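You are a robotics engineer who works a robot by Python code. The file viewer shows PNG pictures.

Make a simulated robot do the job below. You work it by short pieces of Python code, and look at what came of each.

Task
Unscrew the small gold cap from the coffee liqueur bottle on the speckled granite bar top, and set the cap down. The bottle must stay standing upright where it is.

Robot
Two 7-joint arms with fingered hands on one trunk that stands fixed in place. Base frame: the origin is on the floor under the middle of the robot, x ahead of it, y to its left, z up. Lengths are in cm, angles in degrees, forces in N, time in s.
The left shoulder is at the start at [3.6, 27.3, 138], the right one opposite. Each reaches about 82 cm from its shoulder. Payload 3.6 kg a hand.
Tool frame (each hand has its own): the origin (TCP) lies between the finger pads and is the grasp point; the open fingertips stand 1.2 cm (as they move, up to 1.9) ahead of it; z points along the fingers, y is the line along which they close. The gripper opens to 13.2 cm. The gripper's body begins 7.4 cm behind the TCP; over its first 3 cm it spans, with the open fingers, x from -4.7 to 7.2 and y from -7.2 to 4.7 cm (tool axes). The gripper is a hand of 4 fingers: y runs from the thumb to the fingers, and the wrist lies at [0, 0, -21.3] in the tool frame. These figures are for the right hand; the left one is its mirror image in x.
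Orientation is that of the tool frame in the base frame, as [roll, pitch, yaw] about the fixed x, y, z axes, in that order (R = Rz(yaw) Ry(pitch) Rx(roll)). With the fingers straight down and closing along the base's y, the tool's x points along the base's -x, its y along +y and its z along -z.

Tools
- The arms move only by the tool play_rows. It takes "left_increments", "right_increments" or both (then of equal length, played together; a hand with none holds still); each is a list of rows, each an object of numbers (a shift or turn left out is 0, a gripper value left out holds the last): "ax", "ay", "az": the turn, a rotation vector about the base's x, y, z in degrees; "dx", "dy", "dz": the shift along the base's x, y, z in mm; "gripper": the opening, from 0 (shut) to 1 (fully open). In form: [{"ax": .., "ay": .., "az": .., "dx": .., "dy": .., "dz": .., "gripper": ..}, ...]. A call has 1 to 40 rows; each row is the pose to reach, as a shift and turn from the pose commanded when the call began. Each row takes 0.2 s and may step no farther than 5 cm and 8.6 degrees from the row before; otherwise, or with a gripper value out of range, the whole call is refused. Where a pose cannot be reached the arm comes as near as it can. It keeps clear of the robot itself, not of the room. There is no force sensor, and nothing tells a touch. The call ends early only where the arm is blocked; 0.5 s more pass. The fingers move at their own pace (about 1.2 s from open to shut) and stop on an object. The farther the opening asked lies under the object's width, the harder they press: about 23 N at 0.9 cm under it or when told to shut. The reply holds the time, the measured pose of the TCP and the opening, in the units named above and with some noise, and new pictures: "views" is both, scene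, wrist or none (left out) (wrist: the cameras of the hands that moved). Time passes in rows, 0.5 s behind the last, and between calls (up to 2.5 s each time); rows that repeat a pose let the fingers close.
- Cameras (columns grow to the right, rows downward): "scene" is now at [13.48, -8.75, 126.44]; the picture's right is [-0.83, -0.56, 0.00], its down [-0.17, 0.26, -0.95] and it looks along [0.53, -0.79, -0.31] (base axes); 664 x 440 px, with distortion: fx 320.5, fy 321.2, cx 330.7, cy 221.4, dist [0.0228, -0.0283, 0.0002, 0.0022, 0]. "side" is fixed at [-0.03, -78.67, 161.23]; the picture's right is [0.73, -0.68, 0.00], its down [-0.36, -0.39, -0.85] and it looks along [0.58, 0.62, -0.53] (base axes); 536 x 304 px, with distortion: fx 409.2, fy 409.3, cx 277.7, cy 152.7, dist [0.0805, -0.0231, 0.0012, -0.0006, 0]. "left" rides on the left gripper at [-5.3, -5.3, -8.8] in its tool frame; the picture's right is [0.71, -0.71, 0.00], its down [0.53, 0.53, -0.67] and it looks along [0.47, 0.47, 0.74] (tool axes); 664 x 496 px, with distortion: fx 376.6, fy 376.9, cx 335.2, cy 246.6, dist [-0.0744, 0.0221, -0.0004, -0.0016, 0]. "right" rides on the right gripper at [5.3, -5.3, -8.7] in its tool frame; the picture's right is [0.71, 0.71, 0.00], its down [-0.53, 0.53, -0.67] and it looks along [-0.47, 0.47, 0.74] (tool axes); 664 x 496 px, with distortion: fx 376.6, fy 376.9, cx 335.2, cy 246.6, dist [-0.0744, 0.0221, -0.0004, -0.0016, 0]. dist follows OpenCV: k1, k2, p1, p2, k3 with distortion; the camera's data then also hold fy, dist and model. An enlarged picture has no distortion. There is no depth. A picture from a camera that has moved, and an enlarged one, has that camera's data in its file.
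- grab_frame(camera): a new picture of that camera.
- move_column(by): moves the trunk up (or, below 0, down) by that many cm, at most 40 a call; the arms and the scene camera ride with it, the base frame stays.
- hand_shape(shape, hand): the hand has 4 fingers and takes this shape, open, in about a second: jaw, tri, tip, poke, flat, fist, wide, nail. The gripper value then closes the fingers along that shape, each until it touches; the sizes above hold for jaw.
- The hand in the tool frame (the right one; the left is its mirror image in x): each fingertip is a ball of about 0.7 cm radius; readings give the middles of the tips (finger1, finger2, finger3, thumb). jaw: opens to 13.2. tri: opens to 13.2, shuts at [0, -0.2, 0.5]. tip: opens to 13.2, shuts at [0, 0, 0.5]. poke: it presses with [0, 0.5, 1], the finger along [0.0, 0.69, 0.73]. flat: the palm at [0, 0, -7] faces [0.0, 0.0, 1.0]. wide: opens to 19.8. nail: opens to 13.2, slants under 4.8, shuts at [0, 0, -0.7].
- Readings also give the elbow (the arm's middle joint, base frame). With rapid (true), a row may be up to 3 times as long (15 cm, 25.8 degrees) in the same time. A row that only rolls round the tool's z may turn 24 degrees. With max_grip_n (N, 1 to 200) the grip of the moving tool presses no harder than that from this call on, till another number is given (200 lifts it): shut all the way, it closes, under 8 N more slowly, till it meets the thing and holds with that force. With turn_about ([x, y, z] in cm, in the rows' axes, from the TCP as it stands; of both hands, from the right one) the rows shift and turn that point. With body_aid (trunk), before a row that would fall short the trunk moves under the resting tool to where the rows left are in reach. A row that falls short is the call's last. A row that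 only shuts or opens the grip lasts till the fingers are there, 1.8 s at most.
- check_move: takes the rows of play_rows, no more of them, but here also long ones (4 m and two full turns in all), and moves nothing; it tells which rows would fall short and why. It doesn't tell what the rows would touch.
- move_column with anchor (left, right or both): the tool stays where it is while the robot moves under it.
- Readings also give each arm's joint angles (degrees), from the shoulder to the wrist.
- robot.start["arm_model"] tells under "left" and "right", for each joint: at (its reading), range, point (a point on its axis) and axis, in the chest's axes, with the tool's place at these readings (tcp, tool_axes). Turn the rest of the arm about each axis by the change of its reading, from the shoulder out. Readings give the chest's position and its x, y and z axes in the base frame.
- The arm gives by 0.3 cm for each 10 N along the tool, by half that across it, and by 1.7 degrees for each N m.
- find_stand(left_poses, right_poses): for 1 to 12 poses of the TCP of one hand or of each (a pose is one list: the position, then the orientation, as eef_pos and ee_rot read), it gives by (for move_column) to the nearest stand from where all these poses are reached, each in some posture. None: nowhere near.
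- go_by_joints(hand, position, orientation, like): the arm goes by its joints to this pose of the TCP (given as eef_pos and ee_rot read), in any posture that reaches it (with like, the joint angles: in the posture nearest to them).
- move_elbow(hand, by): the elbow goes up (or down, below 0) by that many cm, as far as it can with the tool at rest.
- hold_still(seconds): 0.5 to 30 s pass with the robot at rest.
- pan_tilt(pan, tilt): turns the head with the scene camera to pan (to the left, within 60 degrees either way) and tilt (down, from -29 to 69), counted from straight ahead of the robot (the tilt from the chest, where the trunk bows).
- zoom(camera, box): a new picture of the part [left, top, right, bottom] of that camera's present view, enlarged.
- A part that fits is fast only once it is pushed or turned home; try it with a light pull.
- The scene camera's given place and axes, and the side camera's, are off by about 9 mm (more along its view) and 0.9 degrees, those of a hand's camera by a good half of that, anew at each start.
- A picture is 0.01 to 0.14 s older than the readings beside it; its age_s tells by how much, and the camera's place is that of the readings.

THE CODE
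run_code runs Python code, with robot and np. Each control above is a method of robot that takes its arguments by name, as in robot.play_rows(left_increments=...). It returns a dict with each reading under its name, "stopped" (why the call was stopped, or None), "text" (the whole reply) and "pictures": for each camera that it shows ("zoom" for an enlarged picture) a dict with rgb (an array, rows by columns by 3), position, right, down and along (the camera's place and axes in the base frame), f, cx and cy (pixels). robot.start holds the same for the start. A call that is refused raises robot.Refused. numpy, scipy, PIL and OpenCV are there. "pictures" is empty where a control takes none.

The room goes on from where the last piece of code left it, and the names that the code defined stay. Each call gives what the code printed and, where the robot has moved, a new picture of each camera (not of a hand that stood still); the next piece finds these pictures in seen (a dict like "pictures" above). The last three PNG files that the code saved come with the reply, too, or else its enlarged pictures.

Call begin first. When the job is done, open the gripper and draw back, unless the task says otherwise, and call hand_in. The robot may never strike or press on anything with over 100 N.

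Request:
begin()

```text
The code runs in /workdir/runs/start0.
clock: 0.0
left_eef_pos: [28.79, -3.75, 127.87]
left_ee_rot: [-179.9, 0.0, 180.0]
left_gripper_width: 13.2
left_shape: jaw
left_fingertips: [[-7.33, 0.03, 0.5], [0.03, 7.34, 0.46], [7.32, 0.03, 0.49], [-0.01, -7.27, 0.5]]
left_joint angles: [128.5, 27.2, -89.9, 104.1, -52.7, 70.4, 3.5]
left_elbow: [28.12, 23.95, 157.78]
right_eef_pos: [28.27, -30.92, 138.81]
right_ee_rot: [-180.0, 0.1, 179.9]
right_gripper_width: 13.17
right_shape: jaw
right_fingertips: [[7.18, 0.01, 0.46], [0.04, 7.25, 0.49], [-7.22, 0.0, 0.54], [-0.08, -7.27, 0.46]]
right_joint angles: [-2.7, 136.8, 33.2, 116.6, -36.7, 88.5, 131.0]
right_elbow: [5.13, -48.47, 158.69]
trunk travel left (down, up): [-62.5, 5.1]
chest position: [0.11, -0.0, 134.79]
chest axes: [[1.0, -0.0004, -0.0013], [0.0004, 1.0, 0.0], [0.0013, -0.0001, 1.0]]
head pan, tilt: [-55.9, 18.1]
at 0 s; pictures: scene, right, left, side
```

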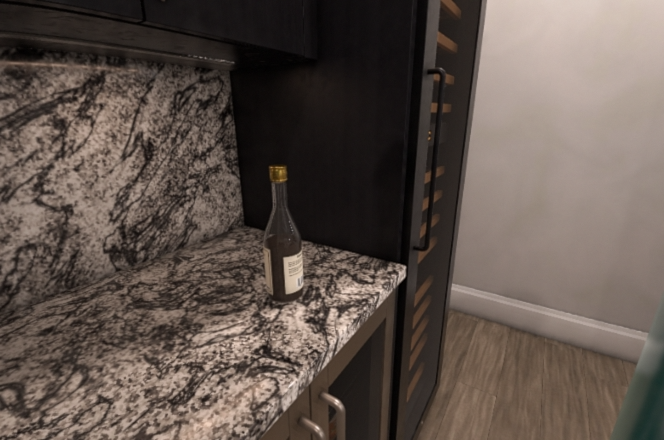

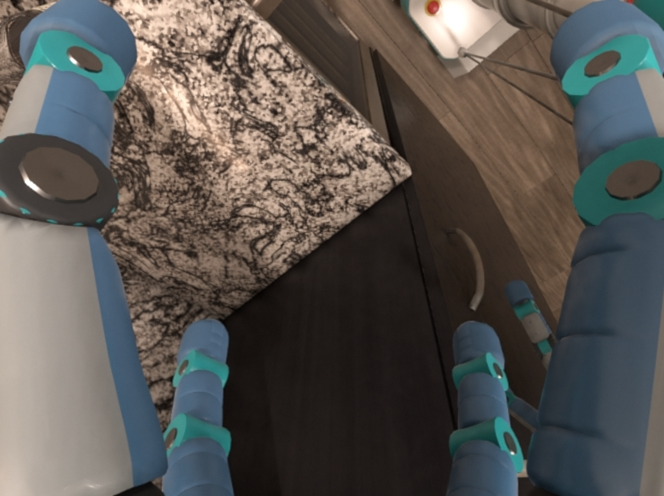

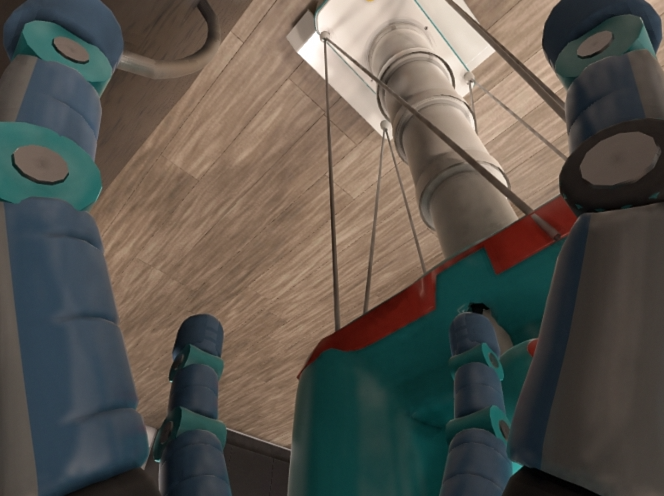

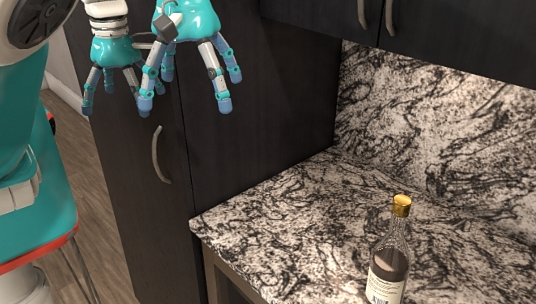

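```python
import json
s=robot.start
for k,v in s.items():
    if k not in('pictures','text'): print(k, v)
for c,p in s['pictures'].items():
    print(c,{k:v for k,v in p.items() if k!='rgb'})
z=robot.zoom(camera='scene',box=[220,150,340,310])
print({k:v for k,v in z['pictures']['zoom'].items() if k!='rgb'})
z2=robot.zoom(camera='side',box=[330,180,470,304])
print({k:v for k,v in z2['pictures']['zoom'].items() if k!='rgb'})
```

```text
stopped None
clock 0.0
left_eef_pos [28.79, -3.75, 127.87]
left_ee_rot [-179.9, 0.0, 180.0]
left_gripper_width 13.2
left_shape jaw
left_fingertips [[-7.33, 0.03, 0.5], [0.03, 7.34, 0.46], [7.32, 0.03, 0.49], [-0.01, -7.27, 0.5]]
left_joint angles [128.5, 27.2, -89.9, 104.1, -52.7, 70.4, 3.5]
left_elbow [28.12, 23.95, 157.78]
right_eef_pos [28.27, -30.92, 138.81]
right_ee_rot [-180.0, 0.1, 179.9]
right_gripper_width 13.17
right_shape jaw
right_fingertips [[7.18, 0.01, 0.46], [0.04, 7.25, 0.49], [-7.22, 0.0, 0.54], [-0.08, -7.27, 0.46]]
right_joint angles [-2.7, 136.8, 33.2, 116.6, -36.7, 88.5, 131.0]
right_elbow [5.13, -48.47, 158.69]
trunk travel left (down, up) [-62.5, 5.1]
chest position [0.11, -0.0, 134.79]
chest axes [[1.0, -0.0004, -0.0013], [0.0004, 1.0, 0.0], [0.0013, -0.0001, 1.0]]
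head pan, tilt [-55.9, 18.1]
arm_model {'left': {'at': [128.48, 27.24, -89.9, 104.09, -52.65, 70.37, 3.46], 'range': [[-66.0, 170.0], [-23.0, 147.0], [-147.0, 147.0], [2.0, 144.0], [-164.0, 164.0], [-115.0, 115.0], [-172.0, 172.0]], 'point': [[1.92, 21.46, 0.15], [3.49, 27.3, 3.27], [10.7, 27.17, 9.23], [27.92, 24.02, 22.61], [29.68, 14.62, 21.19], [28.59, -3.79, 14.62], [28.6, -3.8, 9.12]], 'axis': [[0.0002, -0.9554, -0.2955], [-0.6227, -0.2313, 0.7475], [-0.7704, 0.0142, -0.6374], [0.623, 0.2296, -0.7478], [0.056, 0.9404, 0.3354], [0.9982, -0.0601, 0.0019], [-0.0018, 0.0007, 1.0]], 'slides': [False, False, False, False, False, False, False], 'tcp': [28.63, -3.81, -6.67], 'tool_axes': [[-1.0, -0.0003, -0.0018], [-0.0003, 1.0, -0.0007], [0.0018, -0.0007, -1.0]]}, 'right': {'at': [-2.66, 136.76, 33.24, 116.64, -36.69, 88.48, 130.96], 'range': [[-66.0, 170.0], [-23.0, 147.0], [-147.0, 147.0], [2.0, 144.0], [-164.0, 164.0], [-115.0, 115.0], [-172.0, 172.0]], 'point': [[1.92, -21.45, 0.15], [1.83, -28.25, 0.15], [2.04, -34.67, 6.97], [5.03, -48.5, 23.85], [13.18, -43.76, 25.97], [27.99, -30.95, 25.5], [28.01, -30.95, 20.0]], 'axis': [[-0.0002, -0.9553, 0.2956], [-0.9989, 0.0137, 0.0438], [0.0225, -0.6852, 0.728], [-0.5141, 0.6166, 0.5962], [0.7564, 0.6537, -0.024], [-0.6539, 0.7566, -0.0014], [0.0028, 0.0006, -1.0]], 'slides': [False, False, False, False, False, False, False], 'tcp': [28.05, -30.94, 4.22], 'tool_axes': [[-1.0, 0.0022, -0.0028], [0.0022, 1.0, 0.0006], [0.0028, 0.0006, -1.0]]}}
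scene {'position': array([ 13.48,  -8.75, 126.44]), 'right': array([-8.287e-01, -5.597e-01,  5.000e-04]), 'down': array([-0.1749,  0.2582, -0.9501]), 'along': array([ 0.5317, -0.7875, -0.3118]), 'f': 320.5, 'cx': 330.7, 'cy': 221.4, 'fy': 321.2, 'dist': array([ 0.0228, -0.0283,  0.0002,  0.0022,  0.    ]), 'model': 'radial', 'age_s': 0.029}
right {'position': array([ 22.8 , -36.21, 147.5 ]), 'right': array([-7.056e-01,  7.086e-01,  6.000e-04]), 'down': array([0.5266, 0.5237, 0.6697]), 'along': array([ 0.4743,  0.4729, -0.7426]), 'f': 376.6, 'cx': 335.2, 'cy': 246.6, 'fy': 376.9, 'dist': array([-0.0744,  0.0221, -0.0004, -0.0016,  0.    ]), 'model': 'radial', 'age_s': 0.022}
left {'position': array([ 34.05,  -9.12, 136.64]), 'right': array([-0.7086, -0.7057, -0.0011]), 'down': array([-0.5261,  0.5272,  0.6673]), 'along': array([-0.4703,  0.4734, -0.7447]), 'f': 376.6, 'cx': 335.2, 'cy': 246.6, 'fy': 376.9, 'dist': array([-0.0744,  0.0221, -0.0004, -0.0016,  0.    ]), 'model': 'radial', 'age_s': 0.026}
side {'position': array([-3.0000e-02, -7.8670e+01,  1.6123e+02]), 'right': array([ 0.7332, -0.68  ,  0.    ]), 'down': array([-0.3572, -0.3851, -0.8509]), 'along': array([ 0.5786,  0.6239, -0.5253]), 'f': 409.2, 'cx': 277.7, 'cy': 152.7, 'fy': 409.3, 'dist': array([ 0.0805, -0.0231,  0.0012, -0.0006,  0.    ]), 'model': 'radial', 'age_s': 0.027}
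{'position': array([ 13.48,  -8.75, 126.44]), 'right': array([-8.287e-01, -5.597e-01,  5.000e-04]), 'down': array([-0.1749,  0.2582, -0.9501]), 'along': array([ 0.5317, -0.7875, -0.3118]), 'f': 885.5, 'cx': 471.9, 'cy': 196.6, 'age_s': 0.029}
{'position': array([-3.0000e-02, -7.8670e+01,  1.6123e+02]), 'right': array([ 0.7332, -0.68  ,  0.    ]), 'down': array([-0.3572, -0.3851, -0.8509]), 'along': array([ 0.5786,  0.6239, -0.5253]), 'f': 1022.8, 'cx': -33.3, 'cy': -67.0, 'age_s': 0.027}
at 0 s; pictures: 002_zoom.png, 003_zoom.png
```

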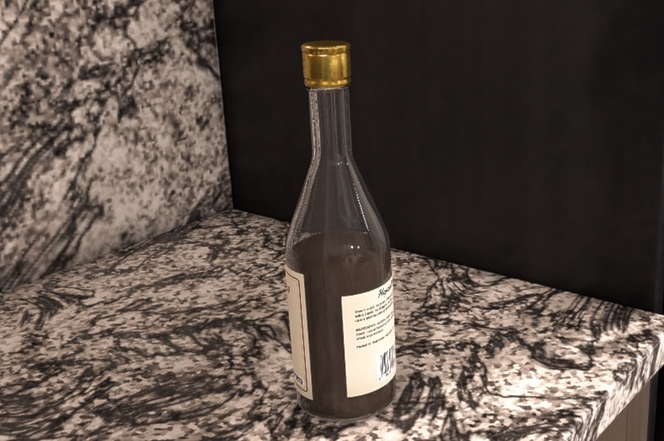

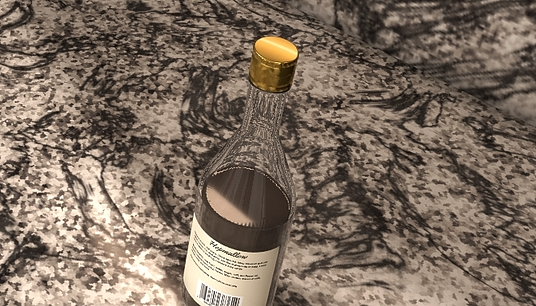

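```python
import cv2
from PIL import Image
from scipy.spatial.transform import Rotation as Rot
np.set_printoptions(precision=2,suppress=True)
def ray(p,u,v):
    if 'dist' in p and p.get('dist') is not None:
        K=np.array([[p['f'],0,p['cx']],[0,p.get('fy',p['f']),p['cy']],[0,0,1]])
        x,y=cv2.undistortPoints(np.array([[[u,v]]],float),K,np.array(p['dist'],float))[0,0]
    else:
        x=(u-p['cx'])/p['f']; y=(v-p['cy'])/p['f']
    d=np.array(p['right'])*x+np.array(p['down'])*y+np.array(p['along'])
    return np.array(p['position'],float),d/np.linalg.norm(d)
def tri(*rs):
    A=np.zeros((3,3));b=np.zeros(3)
    for o,d in rs:
        M=np.eye(3)-np.outer(d,d);A+=M;b+=M@o
    P=np.linalg.solve(A,b)
    return P,[float(np.linalg.norm(np.cross(P-o,d))) for o,d in rs]
def proj(p,P):
    q=np.array(P,float)-p['position']
    c=np.array([q@p['right'],q@p['down'],q@p['along']])
    if 'dist' in p:
        K=np.array([[p['f'],0,p['cx']],[0,p.get('fy',p['f']),p['cy']],[0,0,1]])
        return cv2.projectPoints(c.reshape(1,3),np.zeros(3),np.zeros(3),K,np.array(p['dist'],float))[0].ravel()
    return np.array([p['cx']+p['f']*c[0]/c[2],p['cy']+p['f']*c[1]/c[2]])
def atz(r,z):
    o,d=r;return o+d*(z-o[2])/d[2]
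zs=z['pictures']['zoom'];zd=z2['pictures']['zoom']
print('cap top',tri(ray(zs,326,44),ray(zd,275,50)))
P0=s['pictures']
print('counter corner near left',tri(ray(P0['right'],411,174),ray(P0['side'],189,222)))
print('counter corner far left',tri(ray(P0['right'],222,319),ray(P0['side'],333,146)))
for zz in (88,90,92,94):
    print(zz,'bottle base',atz(ray(zs,348,403),zz),'corner r',atz(ray(P0['scene'],406,266),zz),atz(ray(P0['scene'],244,225),zz),atz(ray(P0['scene'],265,432),zz), atz(ray(P0['scene'],0,320),zz))
```

```text
cap top (array([ 53.94, -51.98, 117.46]), [0.43055515635093244, 0.4305551563509538])
counter corner near left (array([38.7 , -1.77, 88.68]), [0.5224839240019135, 0.5224839240018938])
counter corner far left (array([97.8 , -1.88, 88.67]), [0.5112010199555238, 0.5112010199555211])
88 bottle base [ 57.22 -55.53  88.  ] corner r [ 40.66 -85.31  88.  ] [103.33 -84.2   88.  ] [ 37.7  -29.53  88.  ] [ 98.68 -16.14  88.  ]
90 bottle base [ 54.95 -53.09  90.  ] corner r [ 39.25 -81.33  90.  ] [ 98.66 -80.28  90.  ] [ 36.44 -28.45  90.  ] [ 94.25 -15.75  90.  ]
92 bottle base [ 52.67 -50.66  92.  ] corner r [ 37.83 -77.34  92.  ] [ 93.98 -76.35  92.  ] [ 35.18 -27.37  92.  ] [ 89.82 -15.37  92.  ]
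94 bottle base [ 50.39 -48.23  94.  ] corner r [ 36.42 -73.36  94.  ] [ 89.31 -72.43  94.  ] [ 33.92 -26.29  94.  ] [ 85.39 -14.98  94.  ]
at 0 s; pictures: none, as the robot has not moved
```

```python
def Rfrom(zdir,ydir):
    zd=np.array(zdir,float);zd/=np.linalg.norm(zd)
    y=np.array(ydir,float);y-=zd*(y@zd);y/=np.linalg.norm(y)
    return np.column_stack([np.cross(y,zd),y,zd])
def rpy(R): return Rot.from_matrix(R).as_euler('xyz',degrees=True).tolist()
def Rof(e): return Rot.from_euler('xyz',e,degrees=True).as_matrix()
for tgt in ([54,-52,100],[54,-52,110],[54,-52,116],[50,-45,105],[48,-40,105],[48,-30,105]):
  for ang in (-55,-70):
    zd_=[np.cos(np.radians(ang)),np.sin(np.radians(ang)),0]
    for sg in (1,-1):
        R=Rfrom(zd_,np.cross([0,0,sg],zd_))
        try:
            r=robot.find_stand(left_poses=[tgt+rpy(R)])
            print(tgt,ang,sg,r['text'][:200])
        except robot.Refused as e: print(tgt,'refused',e)
```

```text
solution.py:74: UserWarning: Gimbal lock detected. Setting third angle to zero since it is not possible to uniquely determine all angles.
[54, -52, 100] -55 1 by: None
[54, -52, 100] -55 -1 by: None
[54, -52, 100] -70 1 by: None
[54, -52, 100] -70 -1 by: None
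[54, -52, 110] -55 1 by: None
[54, -52, 110] -55 -1 by: None
[54, -52, 110] -70 1 by: None
[54, -52, 110] -70 -1 by: None
[54, -52, 116] -55 1 by: None
[54, -52, 116] -55 -1 by: None
[54, -52, 116] -70 1 by: None
[54, -52, 116] -70 -1 by: None
[50, -45, 105] -55 1 by: None
[50, -45, 105] -55 -1 by: None
[50, -45, 105] -70 1 by: None
[50, -45, 105] -70 -1 by: None
[48, -40, 105] -55 1 by: None
[48, -40, 105] -55 -1 by: None
[48, -40, 105] -70 1 by: None
[48, -40, 105] -70 -1 by: None
[48, -30, 105] -55 1 by: -30.0
[48, -30, 105] -55 -1 by: -40.0
[48, -30, 105] -70 1 by: -40.0
[48, -30, 105] -70 -1 by: -40.0
at 0 s; pictures: scene, side
```

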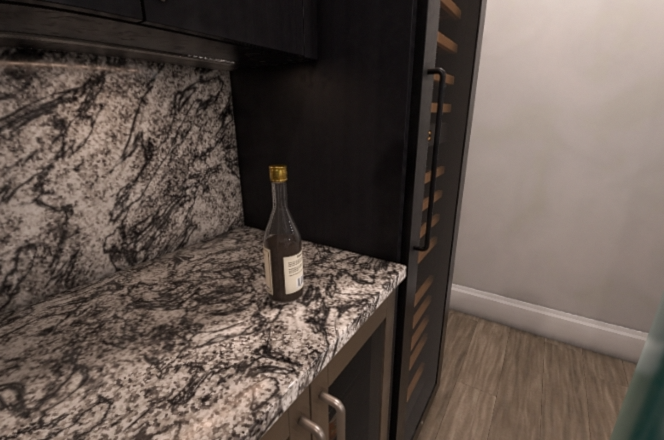

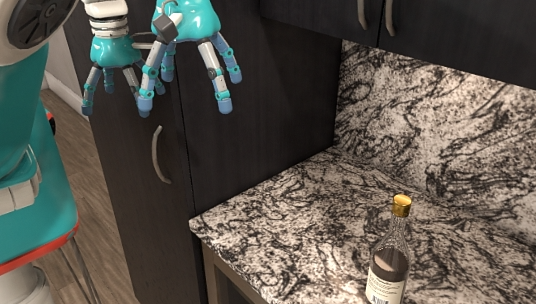

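```python
r=robot.pan_tilt(pan=-35,tilt=0)
print(r['text'])
pA=r['pictures']['scene']
```

```text
clock: 1.2
left_eef_pos: [28.8, -3.73, 127.84]
left_ee_rot: [-179.9, 0.0, 180.0]
left_gripper_width: 13.2
left_shape: jaw
left_fingertips: [[-7.33, 0.03, 0.5], [0.03, 7.34, 0.46], [7.32, 0.03, 0.49], [-0.01, -7.27, 0.5]]
left_joint angles: [128.4, 27.3, -89.9, 104.1, -52.7, 70.4, 3.4]
left_elbow: [28.12, 24.03, 157.22]
right_eef_pos: [28.31, -30.91, 138.76]
right_ee_rot: [-180.0, 0.0, 179.9]
right_gripper_width: 13.17
right_shape: jaw
right_fingertips: [[7.18, 0.01, 0.46], [0.04, 7.25, 0.49], [-7.22, 0.0, 0.54], [-0.08, -7.27, 0.46]]
right_joint angles: [-2.8, 136.8, 33.2, 116.6, -36.7, 88.4, 130.9]
right_elbow: [4.95, -48.56, 158.6]
trunk travel left (down, up): [-62.5, 5.1]
chest position: [0.11, 0.01, 134.79]
chest axes: [[1.0, -0.0004, -0.0014], [0.0004, 1.0, 0.0], [0.0014, 0.0, 1.0]]
head pan, tilt: [-35.1, 0.1]
at 1 s; pictures: scene, side
```

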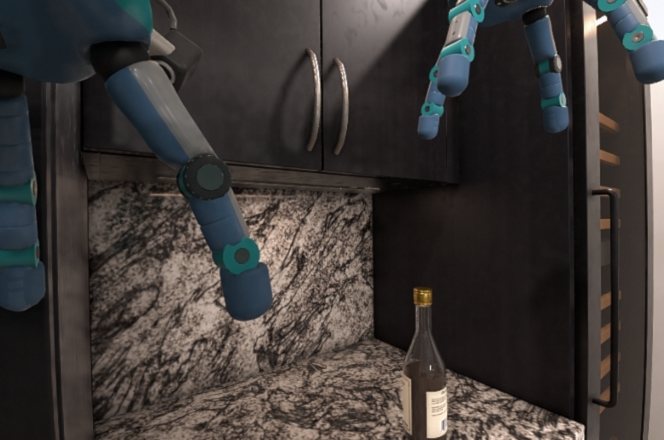

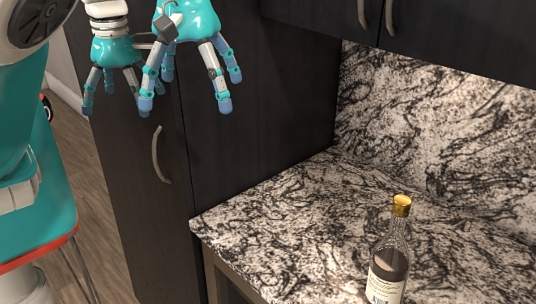

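```python
import warnings; warnings.filterwarnings('ignore')
def fs(**k):
    try:
        r=robot.find_stand(**k); return r.get('by',r['text'])
    except robot.Refused as e: return 'refused '+str(e)
R=Rfrom([1,0,0],[0,1,0.01])
for x in (75,80,85,90,100,110,120):
    print(x,[ (zz,fs(left_poses=[[x,27,zz]+rpy(R)])) for zz in (70,90,110,130)])
sd=P0['side']
print('cab door bottom mid',tri(ray(pA,323,170),ray(sd,378,47)))
print('cab bottom left',tri(ray(pA,84,151),ray(sd,261,17)))
print('cap',tri(ray(pA,423,290),ray(zd,275,50)))
print('back left corner top',tri(ray(pA,89,181),ray(sd,342,41)))
```

```text
75 [(70, -50.0), (90, -40.0), (110, -30.0), (130, -10.0)]
80 [(70, -60.0), (90, -50.0), (110, -40.0), (130, -10.0)]
85 [(70, -60.0), (90, -60.0), (110, None), (130, None)]
90 [(70, -60.0), (90, -60.0), (110, None), (130, None)]
100 [(70, None), (90, None), (110, None), (130, None)]
110 [(70, None), (90, None), (110, None), (130, None)]
120 [(70, None), (90, None), (110, None), (130, None)]
cab door bottom mid (array([ 62.89, -37.3 , 138.54]), [0.10611169859945205, 0.10611169859947925])
cab bottom left (array([ 63.93,  -3.89, 137.83]), [0.1658140197332767, 0.1658140197333096])
cap (array([ 53.35, -52.29, 117.43]), [0.005644438535305241, 0.005644438535293761])
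back left corner top (array([ 88.05,  -6.21, 132.49]), [5.093929752117722, 5.093929752117718])
at 1 s; pictures: scene, side
```

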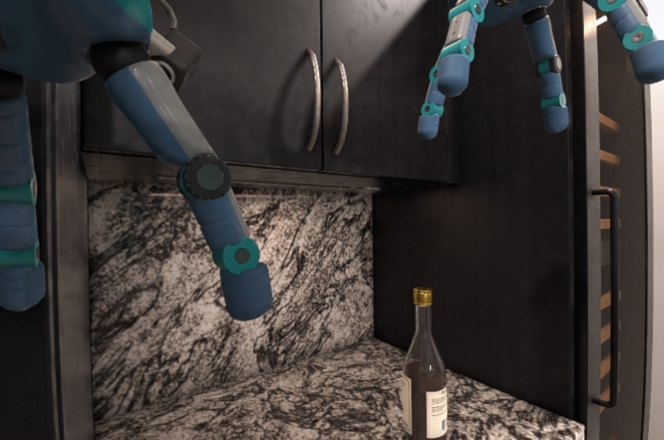

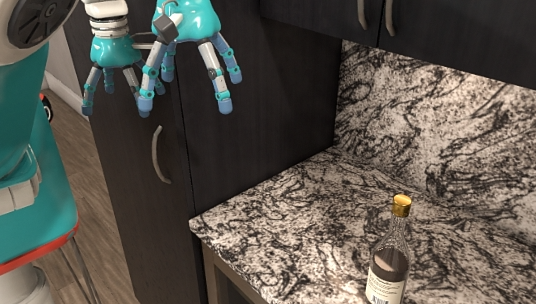

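```python
r=robot.pan_tilt(pan=-48,tilt=14)
last=r
pB=r['pictures']['scene']
print(proj(pB,[53.7,-52.2,117.4]),proj(pB,[53.7,-52.2,89.5]))
zz_=robot.zoom(camera='scene',box=[270,170,430,360]); refS=zz_['pictures']['zoom']
zz_=robot.zoom(camera='side',box=[60,0,280,125])
zz_=robot.zoom(camera='side',box=[345,234,445,304]); refD=zz_['pictures']['zoom']
print(robot.check_move(right_increments=[{'dx':120,'dy':-210,'dz':-120},{'dx':254,'dy':-213,'dz':-140},{'dx':254,'dy':-213,'dz':-240},{'dx':254,'dy':-213,'dz':-240,'az':90},{'dx':254,'dy':-213,'dz':-240,'az':170}])['text'])
```

```text
[334.13 194.9 ] [333.81 328.62]
right hand would fall short: row 2, 3, 4, 5 (row 2: joint 1, 2 at its end (1 is at the shoulder); short by 4.3 cm and 0.0 degrees; another posture of the arm reaches the last pose; with body_aid the robot looks for a place from which the rows are in reach)
right fingertips at the last pose, as now bent (base frame): [[60.6, -53.5, 114.4], [52.3, -59.3, 114.4], [46.5, -51.0, 114.4], [54.8, -45.1, 114.4]]
at 2 s; pictures: scene, side, 061_zoom.png, 062_zoom.png, 063_zoom.png
```

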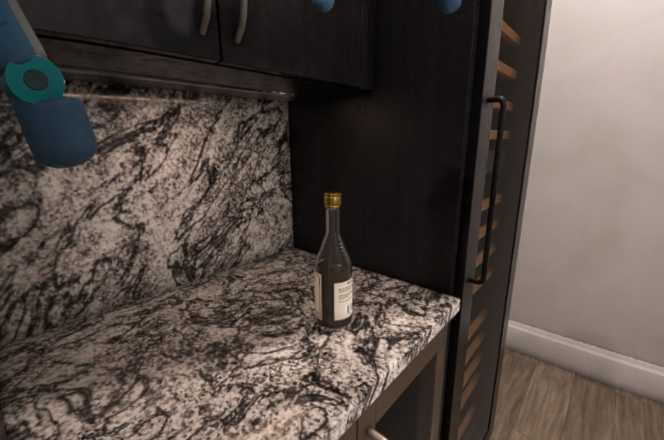

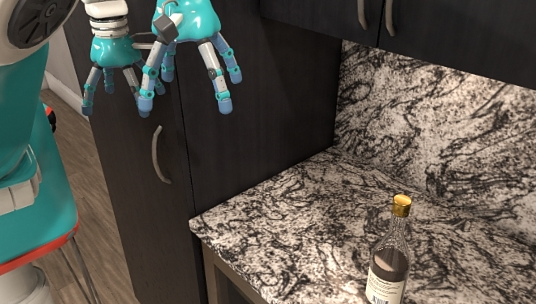

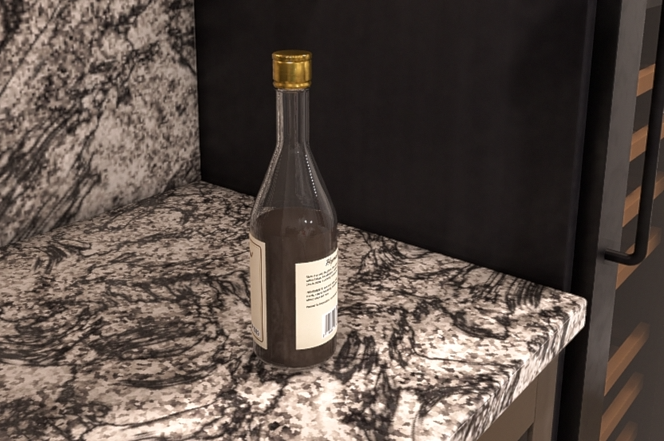

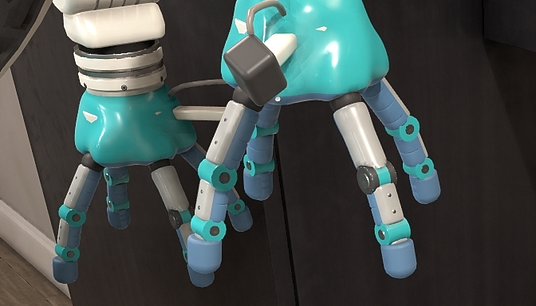

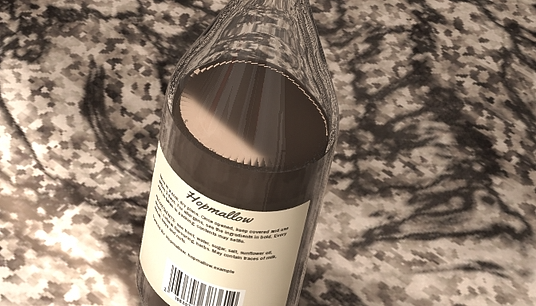

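```python
from scipy.optimize import least_squares
AM=s['arm_model']
def fk(hand,q,chest=(0.11,0,134.79),cax=None):
    m=AM[hand];R=np.eye(3);t=np.zeros(3);pts=[]
    for i in range(7):
        p=np.array(m['point'][i]);a=np.array(m['axis'][i]);a=a/np.linalg.norm(a)
        pts.append(R@p+t)
        Ri=Rot.from_rotvec(a*np.radians(q[i]-m['at'][i])).as_matrix()
        t=R@(p-Ri@p)+t;R=R@Ri
    tcp=R@np.array(m['tcp'])+t;Rt=R@np.array(m['tool_axes']).T
    C=np.eye(3) if cax is None else np.array(cax).T
    return C@tcp+chest,C@Rt,np.array(pts)@C.T+chest
def ik(hand,P,Rg,q0,chest=(0.11,0,134.79),w=0.002,qref=None):
    rg=np.array(AM[hand]['range']);qref=np.array(q0 if qref is None else qref,float)
    def f(q):
        p,R,_=fk(hand,q,chest)
        return np.r_[p-P,Rot.from_matrix(R@Rg.T).as_rotvec()*30,w*(q-qref)]
    so=least_squares(f,np.clip(q0,rg[:,0]+.1,rg[:,1]-.1),bounds=(rg[:,0],rg[:,1]))
    return so.x,np.linalg.norm(so.fun[:6])
print(fk('right',last['right_joint angles'])[0])
Rd=Rof([180,0,180])
rng=np.random.default_rng(0)
for P in ([53.7,-52.2,116],[53.7,-52.2,124],[32,-45,132]):
    print(P);sols=[]
    for k in range(25):
        rg=np.array(AM['right']['range']);q0=rng.uniform(rg[:,0],rg[:,1])
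        q,e=ik('right',np.array(P),Rd,q0,w=0.0005)
        if e<0.1: sols.append(q)
    for q in sorted(sols,key=lambda q:q[0]): print(np.round(q),fk('right',q)[2][3])
```

```text
[ 28.2  -30.95 138.95]
[53.7, -52.2, 116]
[  53.   47.   -3.   57. -140.  115.   83.] [ 27.11 -46.92 127.13]
[  53.   48.   -6.   57.   43. -114.  -96.] [ 26.94 -47.26 127.43]
[  54.   49.   -6.   57.   44. -114.  -96.] [ 26.87 -47.4  127.55]
[  54.   51.  -11.   57. -131.  112.   86.] [ 26.52 -48.08 128.23]
[  55.   54.  -18.   57.   56. -109.  -92.] [ 26.06 -48.97 129.34]
[  57.   59.  -30.   57.   67. -104.  -89.] [ 25.48 -50.06 131.23]
[ 76.  16.  76.  58. 120. 107.  38.] [ 34.44 -31.8  130.19]
[  94.   18.  115.   57.  -98.  -86. -146.] [ 35.22 -30.   139.02]
[104.  25. 137.  57.  59.  74.  38.] [ 34.31 -31.78 143.97]
[ 107.   29.  147.   57. -132.  -69. -138.] [ 33.63 -33.14 145.75]
[107.  29. 147.  57.  48.  69.  42.] [ 33.63 -33.14 145.75]
[107.  29. 147.  57.  48.  69.  42.] [ 33.63 -33.14 145.75]
[ 107.   60. -147.   57.  -32.   64.   79.] [ 27.55 -45.39 147.65]
[53.7, -52.2, 124]
[  65.   58.  -23.   54. -120.  115.   88.] [ 27.08 -48.88 134.42]
[  65.   58.  -23.   54. -120.  115.   88.] [ 27.08 -48.88 134.42]
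[ 80.  69. -66.  54.  93. -99. -88.] [ 25.15 -50.48 140.86]
[ 82.  70. -71.  54. -84.  97.  92.] [ 25.06 -50.44 141.46]
[ 86.  71. -79.  54. -79.  94.  92.] [ 24.94 -50.27 142.69]
[ 91.  19.  91.  54.  99. 104.  35.] [ 35.15 -31.02 138.58]
[ 97.  19. 103.  54.  86.  98.  35.] [ 34.94 -30.52 141.28]
[ 100.   70. -110.   54.  119.  -84.  -92.] [ 24.99 -48.83 146.64]
[105.  23. 122.  54.  68.  87.  37.] [ 34.05 -30.94 145.44]
[114.  32. 147.  54.  40.  76.  46.] [ 31.98 -33.65 149.99]
[32, -45, 132]
[-23. 115.  41. 109. 119. -96. -62.] [  5.65 -56.08 148.72]
[  4. 142.  -7. 111. -40.  73. 100.] [  3.84 -47.81 159.37]
[  36.   94.   -4.  113.  110. -115.  -53.] [  9.89 -58.36 140.23]
[  36.   94.   -4.  113.  110. -115.  -53.] [  9.89 -58.36 140.23]
[  36.   94.   -4.  113.  110. -115.  -53.] [  9.89 -58.36 140.23]
[ 69. 107. -47. 115. -65. 101. 121.] [  6.75 -57.36 146.38]
[ 77. 107. -56. 116. -65. 101. 121.] [  6.63 -57.28 146.69]
[ 99.  -1.  79. 116.  73. 115. -11.] [ 34.05 -19.2  140.32]
[ 99.  -1.  79. 116.  73. 115. -11.] [ 34.05 -19.2  140.32]
[ 99.  -1.  79. 116.  73. 115. -11.] [ 34.05 -19.2  140.32]
[  99.   -1.   79.  116. -107. -115.  169.] [ 34.05 -19.2  140.32]
[  99.   -1.   79.  116. -107. -115.  169.] [ 34.05 -19.2  140.32]
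[105. 108. -86. 116. -66.  99. 121.] [  6.35 -57.07 147.45]
[ 107.   -2.   87.  116. -110. -108.  172.] [ 33.07 -17.72 143.65]
[ 107.   -2.   87.  116. -110. -108.  172.] [ 33.07 -17.72 143.65]
[111.  -2.  92. 116.  68. 103.  -6.] [ 32.35 -17.08 145.65]
[112.  -2.  93. 116.  68. 102.  -6.] [ 32.18 -16.96 146.08]
[121.  -1. 102. 116.  63.  93.  -2.] [ 30.27 -16.26 150.33]
[134.   4. 116. 116.  56.  81.   6.] [ 26.76 -16.69 156.32]
[ 137.    5.  119.  116. -127.  -78. -172.] [ 25.73 -17.11 157.79]
[146.  12. 129. 115.  44.  68.  16.] [ 22.26 -19.16 161.97]
at 2 s; pictures: none, as the robot has not moved
```

```python
q0=np.array(last['right_joint angles'])
q1,e=ik('right',np.array([32,-45,134.]),Rd,[112,105,-95,115,-62,96,121]);print(q1,e)
for t in np.linspace(0,1,9):
    p,R,pts=fk('right',q0+(q1-q0)*t);print(round(t,2),p,R[:,2],pts[3],pts[5])
```

```text
[114.91 107.02 -92.52 114.11 -64.59 102.15 120.44] 6.69042371177209e-05
0.0 [ 28.2  -30.95 138.95] [ 0.  0. -1.] [  5.18 -48.49 158.65] [ 28.17 -30.97 160.23]
0.12 [ 28.32 -35.67 140.03] [ 0.07  0.01 -1.  ] [  2.18 -50.35 157.18] [ 26.88 -35.82 161.26]
0.25 [ 28.15 -39.61 140.16] [ 0.11  0.03 -0.99] [  0.21 -52.24 155.04] [ 25.83 -40.29 161.3 ]
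0.38 [ 28.11 -42.54 139.4 ] [ 0.13  0.07 -0.99] [ -0.6  -54.   152.62] [ 25.39 -43.97 160.46]
0.5 [ 28.44 -44.39 138.06] [ 0.12  0.1  -0.99] [ -0.31 -55.47 150.31] [ 25.79 -46.53 159.07]
0.62 [ 29.17 -45.24 136.54] [ 0.1   0.12 -0.99] [  0.9  -56.54 148.48] [ 26.96 -47.8  157.55]
0.75 [ 30.14 -45.36 135.2 ] [ 0.07  0.11 -0.99] [  2.72 -57.13 147.41] [ 28.65 -47.8  156.29]
0.88 [ 31.15 -45.13 134.3 ] [ 0.03  0.08 -1.  ] [  4.77 -57.23 147.24] [ 30.45 -46.74 155.5 ]
1.0 [ 32. -45. 134.] [-0.  0. -1.] [  6.62 -56.86 147.99] [ 32.   -45.   155.28]
at 2 s; pictures: none, as the robot has not moved
```

```python
def show(r,h='right'):
    print('t',r['clock'],'stop',r['stopped'],'pos',r[h+'_eef_pos'],'rot',r[h+'_ee_rot'],'w',r[h+'_gripper_width'],'q',r[h+'_joint angles'],'elb',r[h+'_elbow'],'chest',r['chest position'])
r=robot.go_by_joints(hand='right',position=[32,-45,134],orientation=[180,0,180],like=q1.tolist())
show(r);last=r
print(robot.check_move(right_increments=[{'dx':100,'dy':-72,'dz':-80},{'dx':217,'dy':-72,'dz':-100},{'dx':217,'dy':-72,'dz':-200},{'dx':217,'dy':-72,'dz':-200,'az':90},{'dx':217,'dy':-72,'dz':-200,'az':170}])['text'])
```

```text
t 7.3 stop None pos [32.01, -44.97, 133.93] rot [179.7, -0.1, -180.0] w 13.17 q [104.8, 107.2, -81.7, 114.2, -64.1, 102.6, 120.6] elb [6.57, -56.82, 147.68] chest [0.16, -0.01, 134.93]
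every row is in reach
right fingertips at the last pose, as now bent (base frame): [[60.8, -53.5, 113.5], [52.4, -59.3, 113.5], [46.6, -51.0, 113.5], [55.0, -45.0, 113.5]]
at 7 s; pictures: scene, right, side
```

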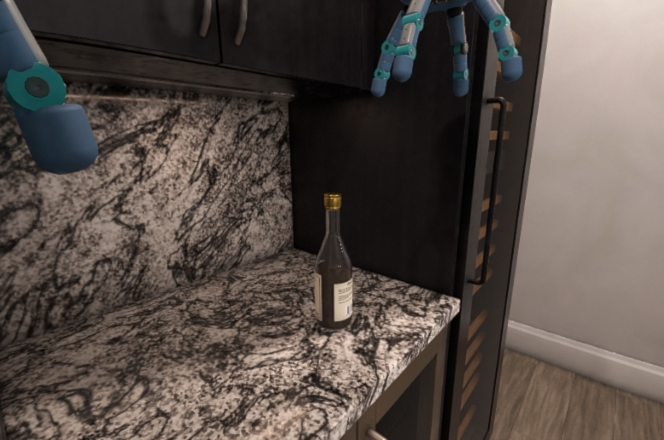

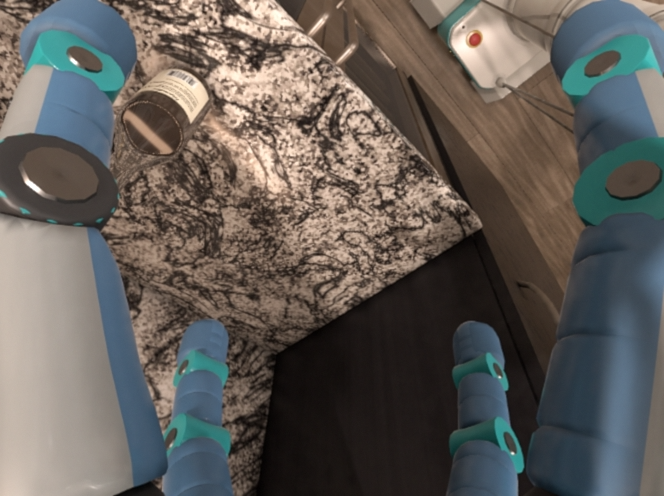

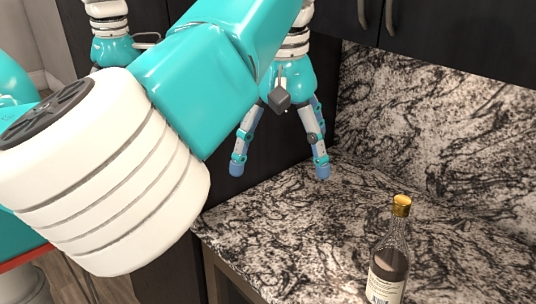

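```python
cmdP=np.array([32,-45,134.]);cmdR=Rof([180,0,180])
def mv(P=None,R=None,g=None,step=2.0,astep=6.0,hold=0,views='none',**kw):
    global cmdP,cmdR,last
    P=cmdP.copy() if P is None else np.array(P,float);R=cmdR if R is None else R
    d=P-cmdP;rv=Rot.from_matrix(R@cmdR.T).as_rotvec(degrees=True)
    n=max(1,int(np.ceil(np.linalg.norm(d)/step)),int(np.ceil(np.linalg.norm(rv)/astep)))
    rows=[]
    for i in list(range(1,n+1))+[n]*hold:
        t=i/n;row=dict(dx=d[0]*10*t,dy=d[1]*10*t,dz=d[2]*10*t,ax=rv[0]*t,ay=rv[1]*t,az=rv[2]*t)
        row={k:float(v) for k,v in row.items()}
        if g is not None: row['gripper']=float(g)
        rows.append(row)
    r=robot.play_rows(right_increments=rows,views=views,**kw)
    cmdP=P;cmdR=R;last=r
    show(r)
    e=Rot.from_matrix(Rof(r['right_ee_rot'])@cmdR.T).as_rotvec(degrees=True)
    print('   err pos',np.array(r['right_eef_pos'])-cmdP,'rot',e)
    return r
def Ryaw(a): return Rof([180,0,180+a])
r=mv([46,-52.2,124],views='both')
pW1=r['pictures']['right']
```

```text
t 9.9 stop None pos [46.02, -52.21, 124.06] rot [179.9, 0.1, -180.0] w 13.17 q [95.7, 87.8, -96.1, 81.2, -71.1, 86.3, 99.9] elb [17.24, -54.33, 146.54] chest [0.01, 0.05, 134.66]
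   err pos [ 0.02 -0.01  0.06] rot [ 0.1 -0.1  0. ]
at 10 s; pictures: scene, right, side
```

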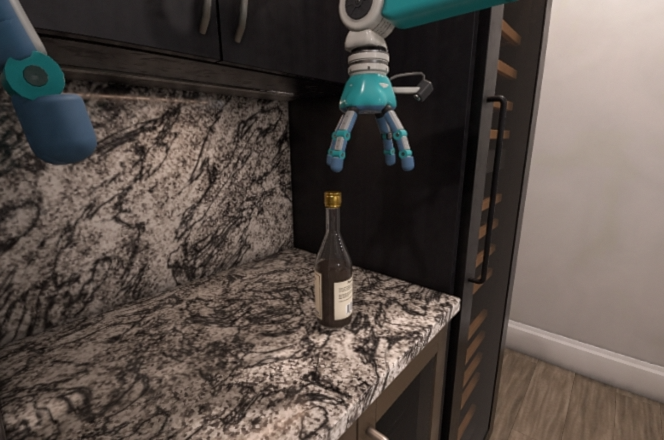

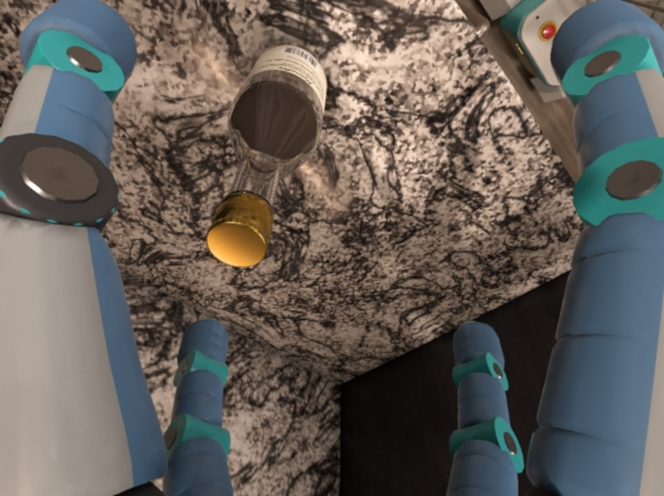

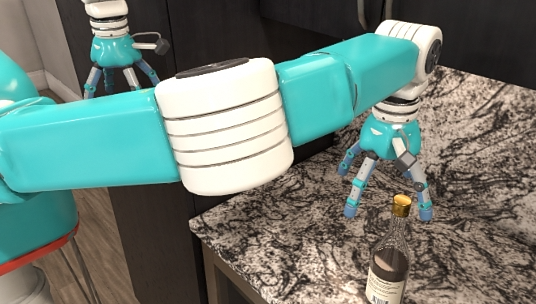

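```python
rw1=ray(pW1,237,245)
print(atz(rw1,117.4),tri(rw1,ray(zs,326,44),ray(zd,275,50)))
r=mv([51.5,-52.2,122],views='both')
pW2=r['pictures']['right']
zz_=robot.zoom(camera='scene',box=[250,0,450,220])
```

```text
[ 54.24 -51.82 117.4 ] (array([ 53.99, -51.95, 117.5 ]), [0.13059449746689478, 0.3671064605119058, 0.49477302254426403])
t 10.9 stop None pos [51.64, -52.1, 121.93] rot [179.9, 0.0, -180.0] w 13.17 q [92.1, 76.5, -95.6, 65.3, -70.3, 85.3, 94.6] elb [22.59, -51.67, 144.98] chest [0.1, 0.02, 134.74]
   err pos [ 0.14  0.1  -0.07] rot [0.1 0.  0. ]
at 11 s; pictures: scene, right, side, 072_zoom.png
```

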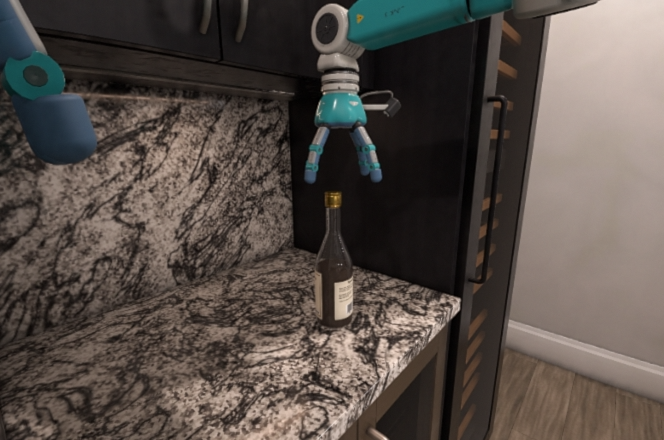

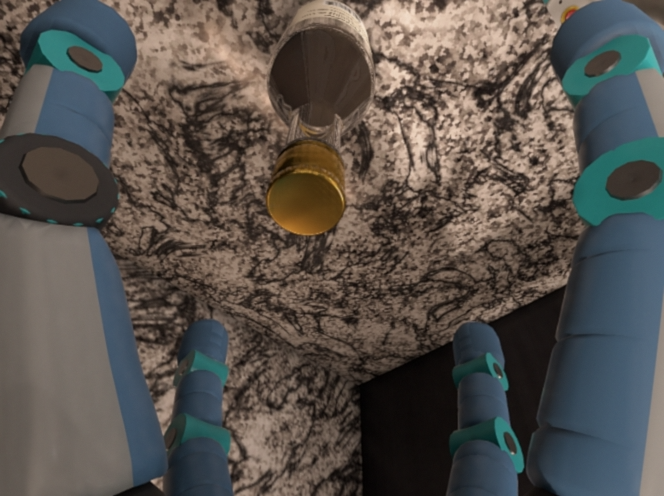

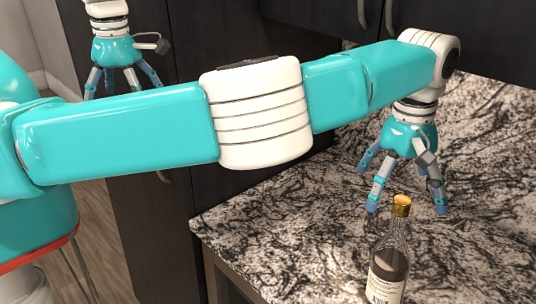

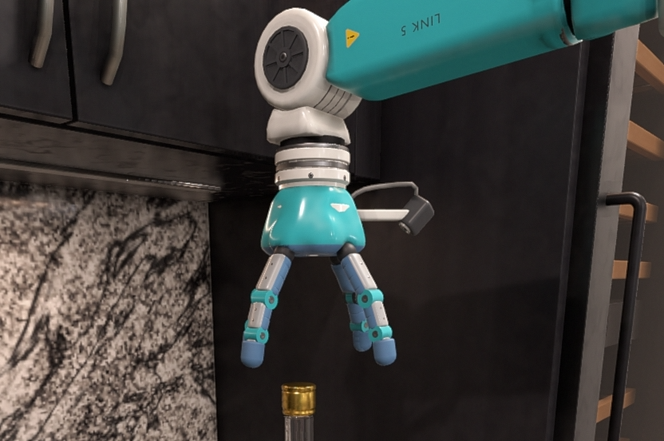

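```python
views=[]
r=mv([54,-52,120.5],hold=2,views='wrist');views.append((r['pictures']['right'],r))
r=mv(R=Ryaw(80),astep=8,hold=2,views='wrist');views.append((r['pictures']['right'],r))
r=mv(R=Ryaw(0),astep=8)
r=mv(R=Ryaw(-70),astep=8,hold=2,views='wrist');views.append((r['pictures']['right'],r))
im=np.hstack([v[0]['rgb'][60:300,220:460] for v in views])
Image.fromarray(im).resize((im.shape[1]*2,im.shape[0]*2),Image.LANCZOS).save('a.png')
```

```text
t 11.8 stop None pos [54.0, -51.9, 120.51] rot [179.9, 0.1, -180.0] w 13.17 q [90.2, 70.6, -95.2, 56.6, -69.9, 84.9, 91.7] elb [24.98, -49.87, 143.55] chest [0.05, 0.01, 134.74]
   err pos [0.   0.1  0.01] rot [ 0.1 -0.1  0. ]
t 14.5 stop None pos [54.06, -52.0, 120.43] rot [179.9, 0.0, -99.7] w 13.17 q [87.3, 70.5, -89.9, 56.2, -73.0, 86.6, 11.8] elb [24.73, -50.1, 142.74] chest [0.16, -0.12, 134.95]
   err pos [ 0.06  0.   -0.07] rot [0.02 0.1  0.3 ]
t 17.1 stop None pos [54.0, -52.04, 120.42] rot [-179.9, -0.2, -179.9] w 13.17 q [91.0, 70.0, -97.3, 55.6, -68.7, 84.6, 90.8] elb [25.06, -49.85, 143.67] chest [0.19, -0.11, 134.68]
   err pos [ 0.   -0.04 -0.08] rot [-0.1  0.2  0.1]
t 19.4 stop None pos [53.99, -51.96, 120.52] rot [-179.8, -0.2, 110.1] w 13.17 q [92.9, 69.9, -101.1, 55.6, -66.1, 83.5, 160.3] elb [25.23, -49.84, 144.2] chest [0.18, -0.11, 134.68]
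   err pos [-0.01  0.04  0.02] rot [0.12 0.26 0.1 ]
at 19 s; pictures: scene, right, side, a.png
```

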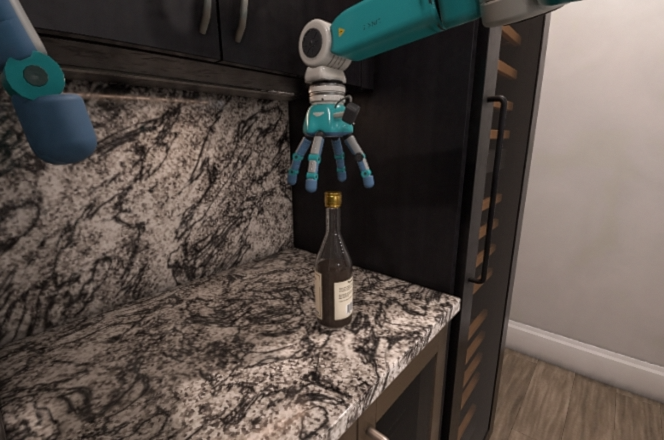

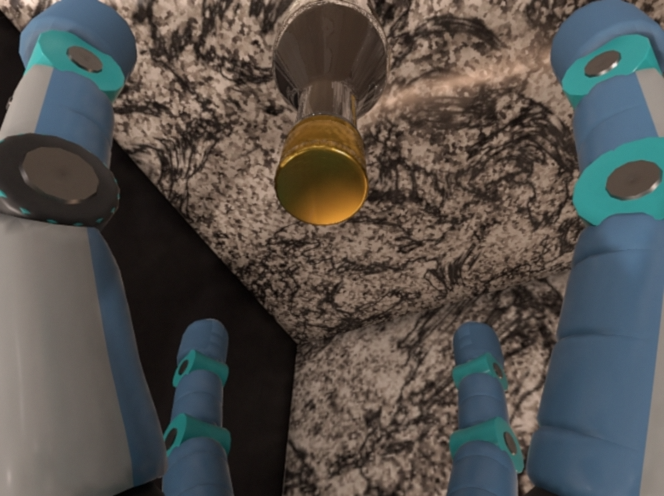

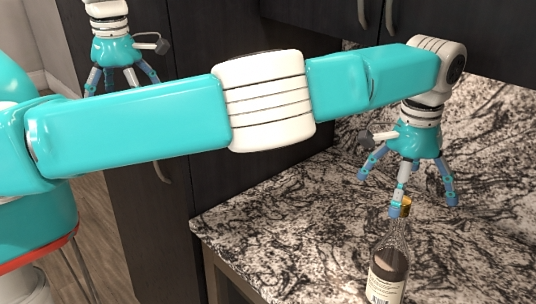

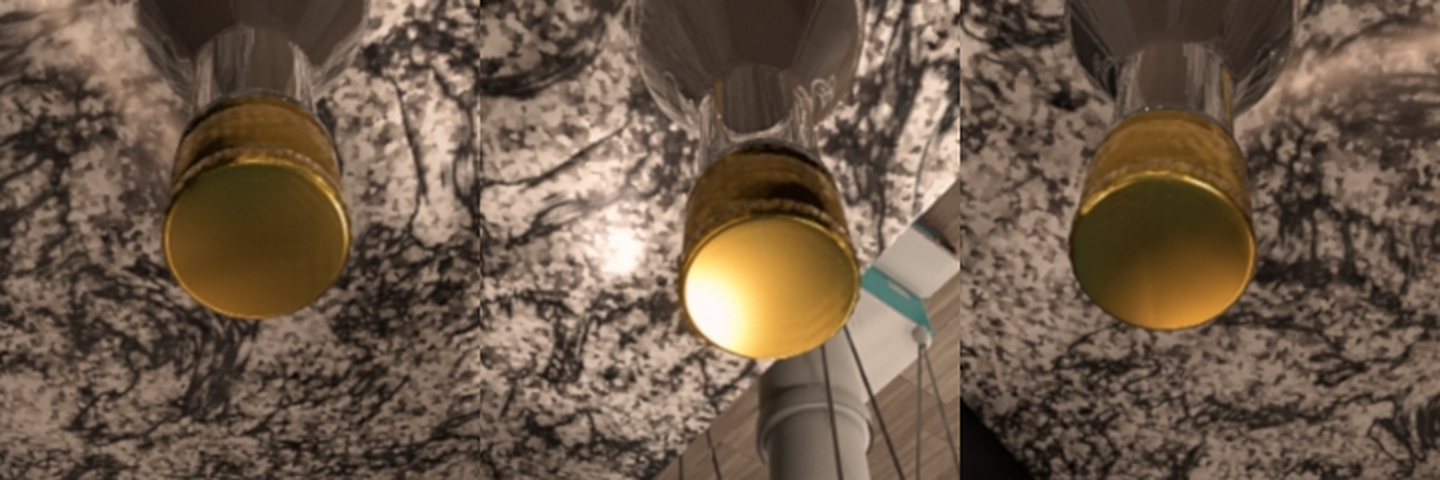

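```python
obs=[(views[0][0],(348.0,179.3)),(views[1][0],(364.3,202.8)),(views[2][0],(321.3,185.3)),(pW1,(236.5,245)),(pW2,(305.5,203.5))]
def adj(p,x):
    Rc=np.column_stack([p['right'],p['down'],p['along']])
    R2=Rc@Rot.from_rotvec(np.radians(x[3:6])).as_matrix()
    q=dict(p);q['position']=p['position']+Rc@x[:3];q['right'],q['down'],q['along']=R2.T
    return q
r2=views[2][1];Rt=Rof(r2['right_ee_rot']);tips=[np.array(r2['right_eef_pos'])+Rt@np.array(t) for t in r2['right_fingertips']]
print([proj(views[2][0],t) for t in tips])
def f(x):
    o=[(proj(adj(p,x[3:]),x[:3])-uv)/1.5 for p,uv in obs]
    return np.r_[np.concatenate(o),x[3:6]/0.3,x[6:]/0.35]
so=least_squares(f,np.r_[54,-52,117.4,np.zeros(6)]);print(so.x,so.fun)
camx=so.x[3:];CAP=so.x[:3]
print([proj(adj(views[2][0],camx),t) for t in tips])
p=adj(views[2][0],camx);a=atz(ray(p,275,185),CAP[2]-.2);b=atz(ray(p,368,185),CAP[2]-.2);print('diam',np.linalg.norm(a-b))
```

```text
[array([553.91,  58.93]), array([462.17, 323.76]), array([212.28, 323.72]), array([113.24,  58.77])]
[ 53.25 -52.32 118.77  -0.16   0.19   0.18   0.03   0.01   0.07] [-0.85  0.12  0.38  0.54  0.4  -0.33  0.31 -0.64 -0.23  0.25 -0.54  0.64
  0.59  0.07  0.03  0.21]
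[array([564.46,  47.14]), array([467.64, 319.89]), array([214.79, 320.27]), array([115.6 ,  47.01])]
diam 3.1015218475026822
at 19 s; pictures: none, as the robot has not moved
```

```python
r=mv([53.25,-52.3,120.0],hold=2,views='wrist');views.append((r['pictures']['right'],r))
zz_=robot.zoom(camera='scene',box=[273,150,393,230]);pz=zz_['pictures']['zoom']
Rt=Rof(r['right_ee_rot']);tips=[np.array(r['right_eef_pos'])+Rt@np.array(t) for t in r['right_fingertips']]
print([proj(pz,t) for t in tips],[proj(pz,t-[0,0,.7]) for t in tips],proj(pz,CAP),pz['f'])
zz_=robot.zoom(camera='side',box=[335,155,475,235]);pz2=zz_['pictures']['zoom']
print([proj(pz2,t) for t in tips],proj(pz2,CAP),pz2['f'])
```

```text
t 20.2 stop None pos [53.29, -52.37, 119.95] rot [-179.8, -0.2, 110.2] w 13.17 q [92.6, 71.8, -101.3, 58.5, -66.5, 82.5, 160.9] elb [24.28, -50.2, 144.42] chest [0.22, -0.08, 134.68]
   err pos [ 0.04 -0.07 -0.05] rot [0.12 0.26 0.2 ]
[array([267.59, 210.03]), array([158.21, 173.66]), array([422.74, 161.7 ]), array([567.9 , 192.09])] [array([267.73, 233.44]), array([158.64, 193.73]), array([422.45, 180.6 ]), array([567.13, 213.93])] [353.39 203.8 ] 1770.1
[array([108.75,  92.3 ]), array([299.87,  54.39]), array([439.43, 184.57]), array([229.59, 232.56])] [263.27 148.72] 1574.0
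at 20 s; pictures: scene, right, side, 080_zoom.png, 081_zoom.png
```

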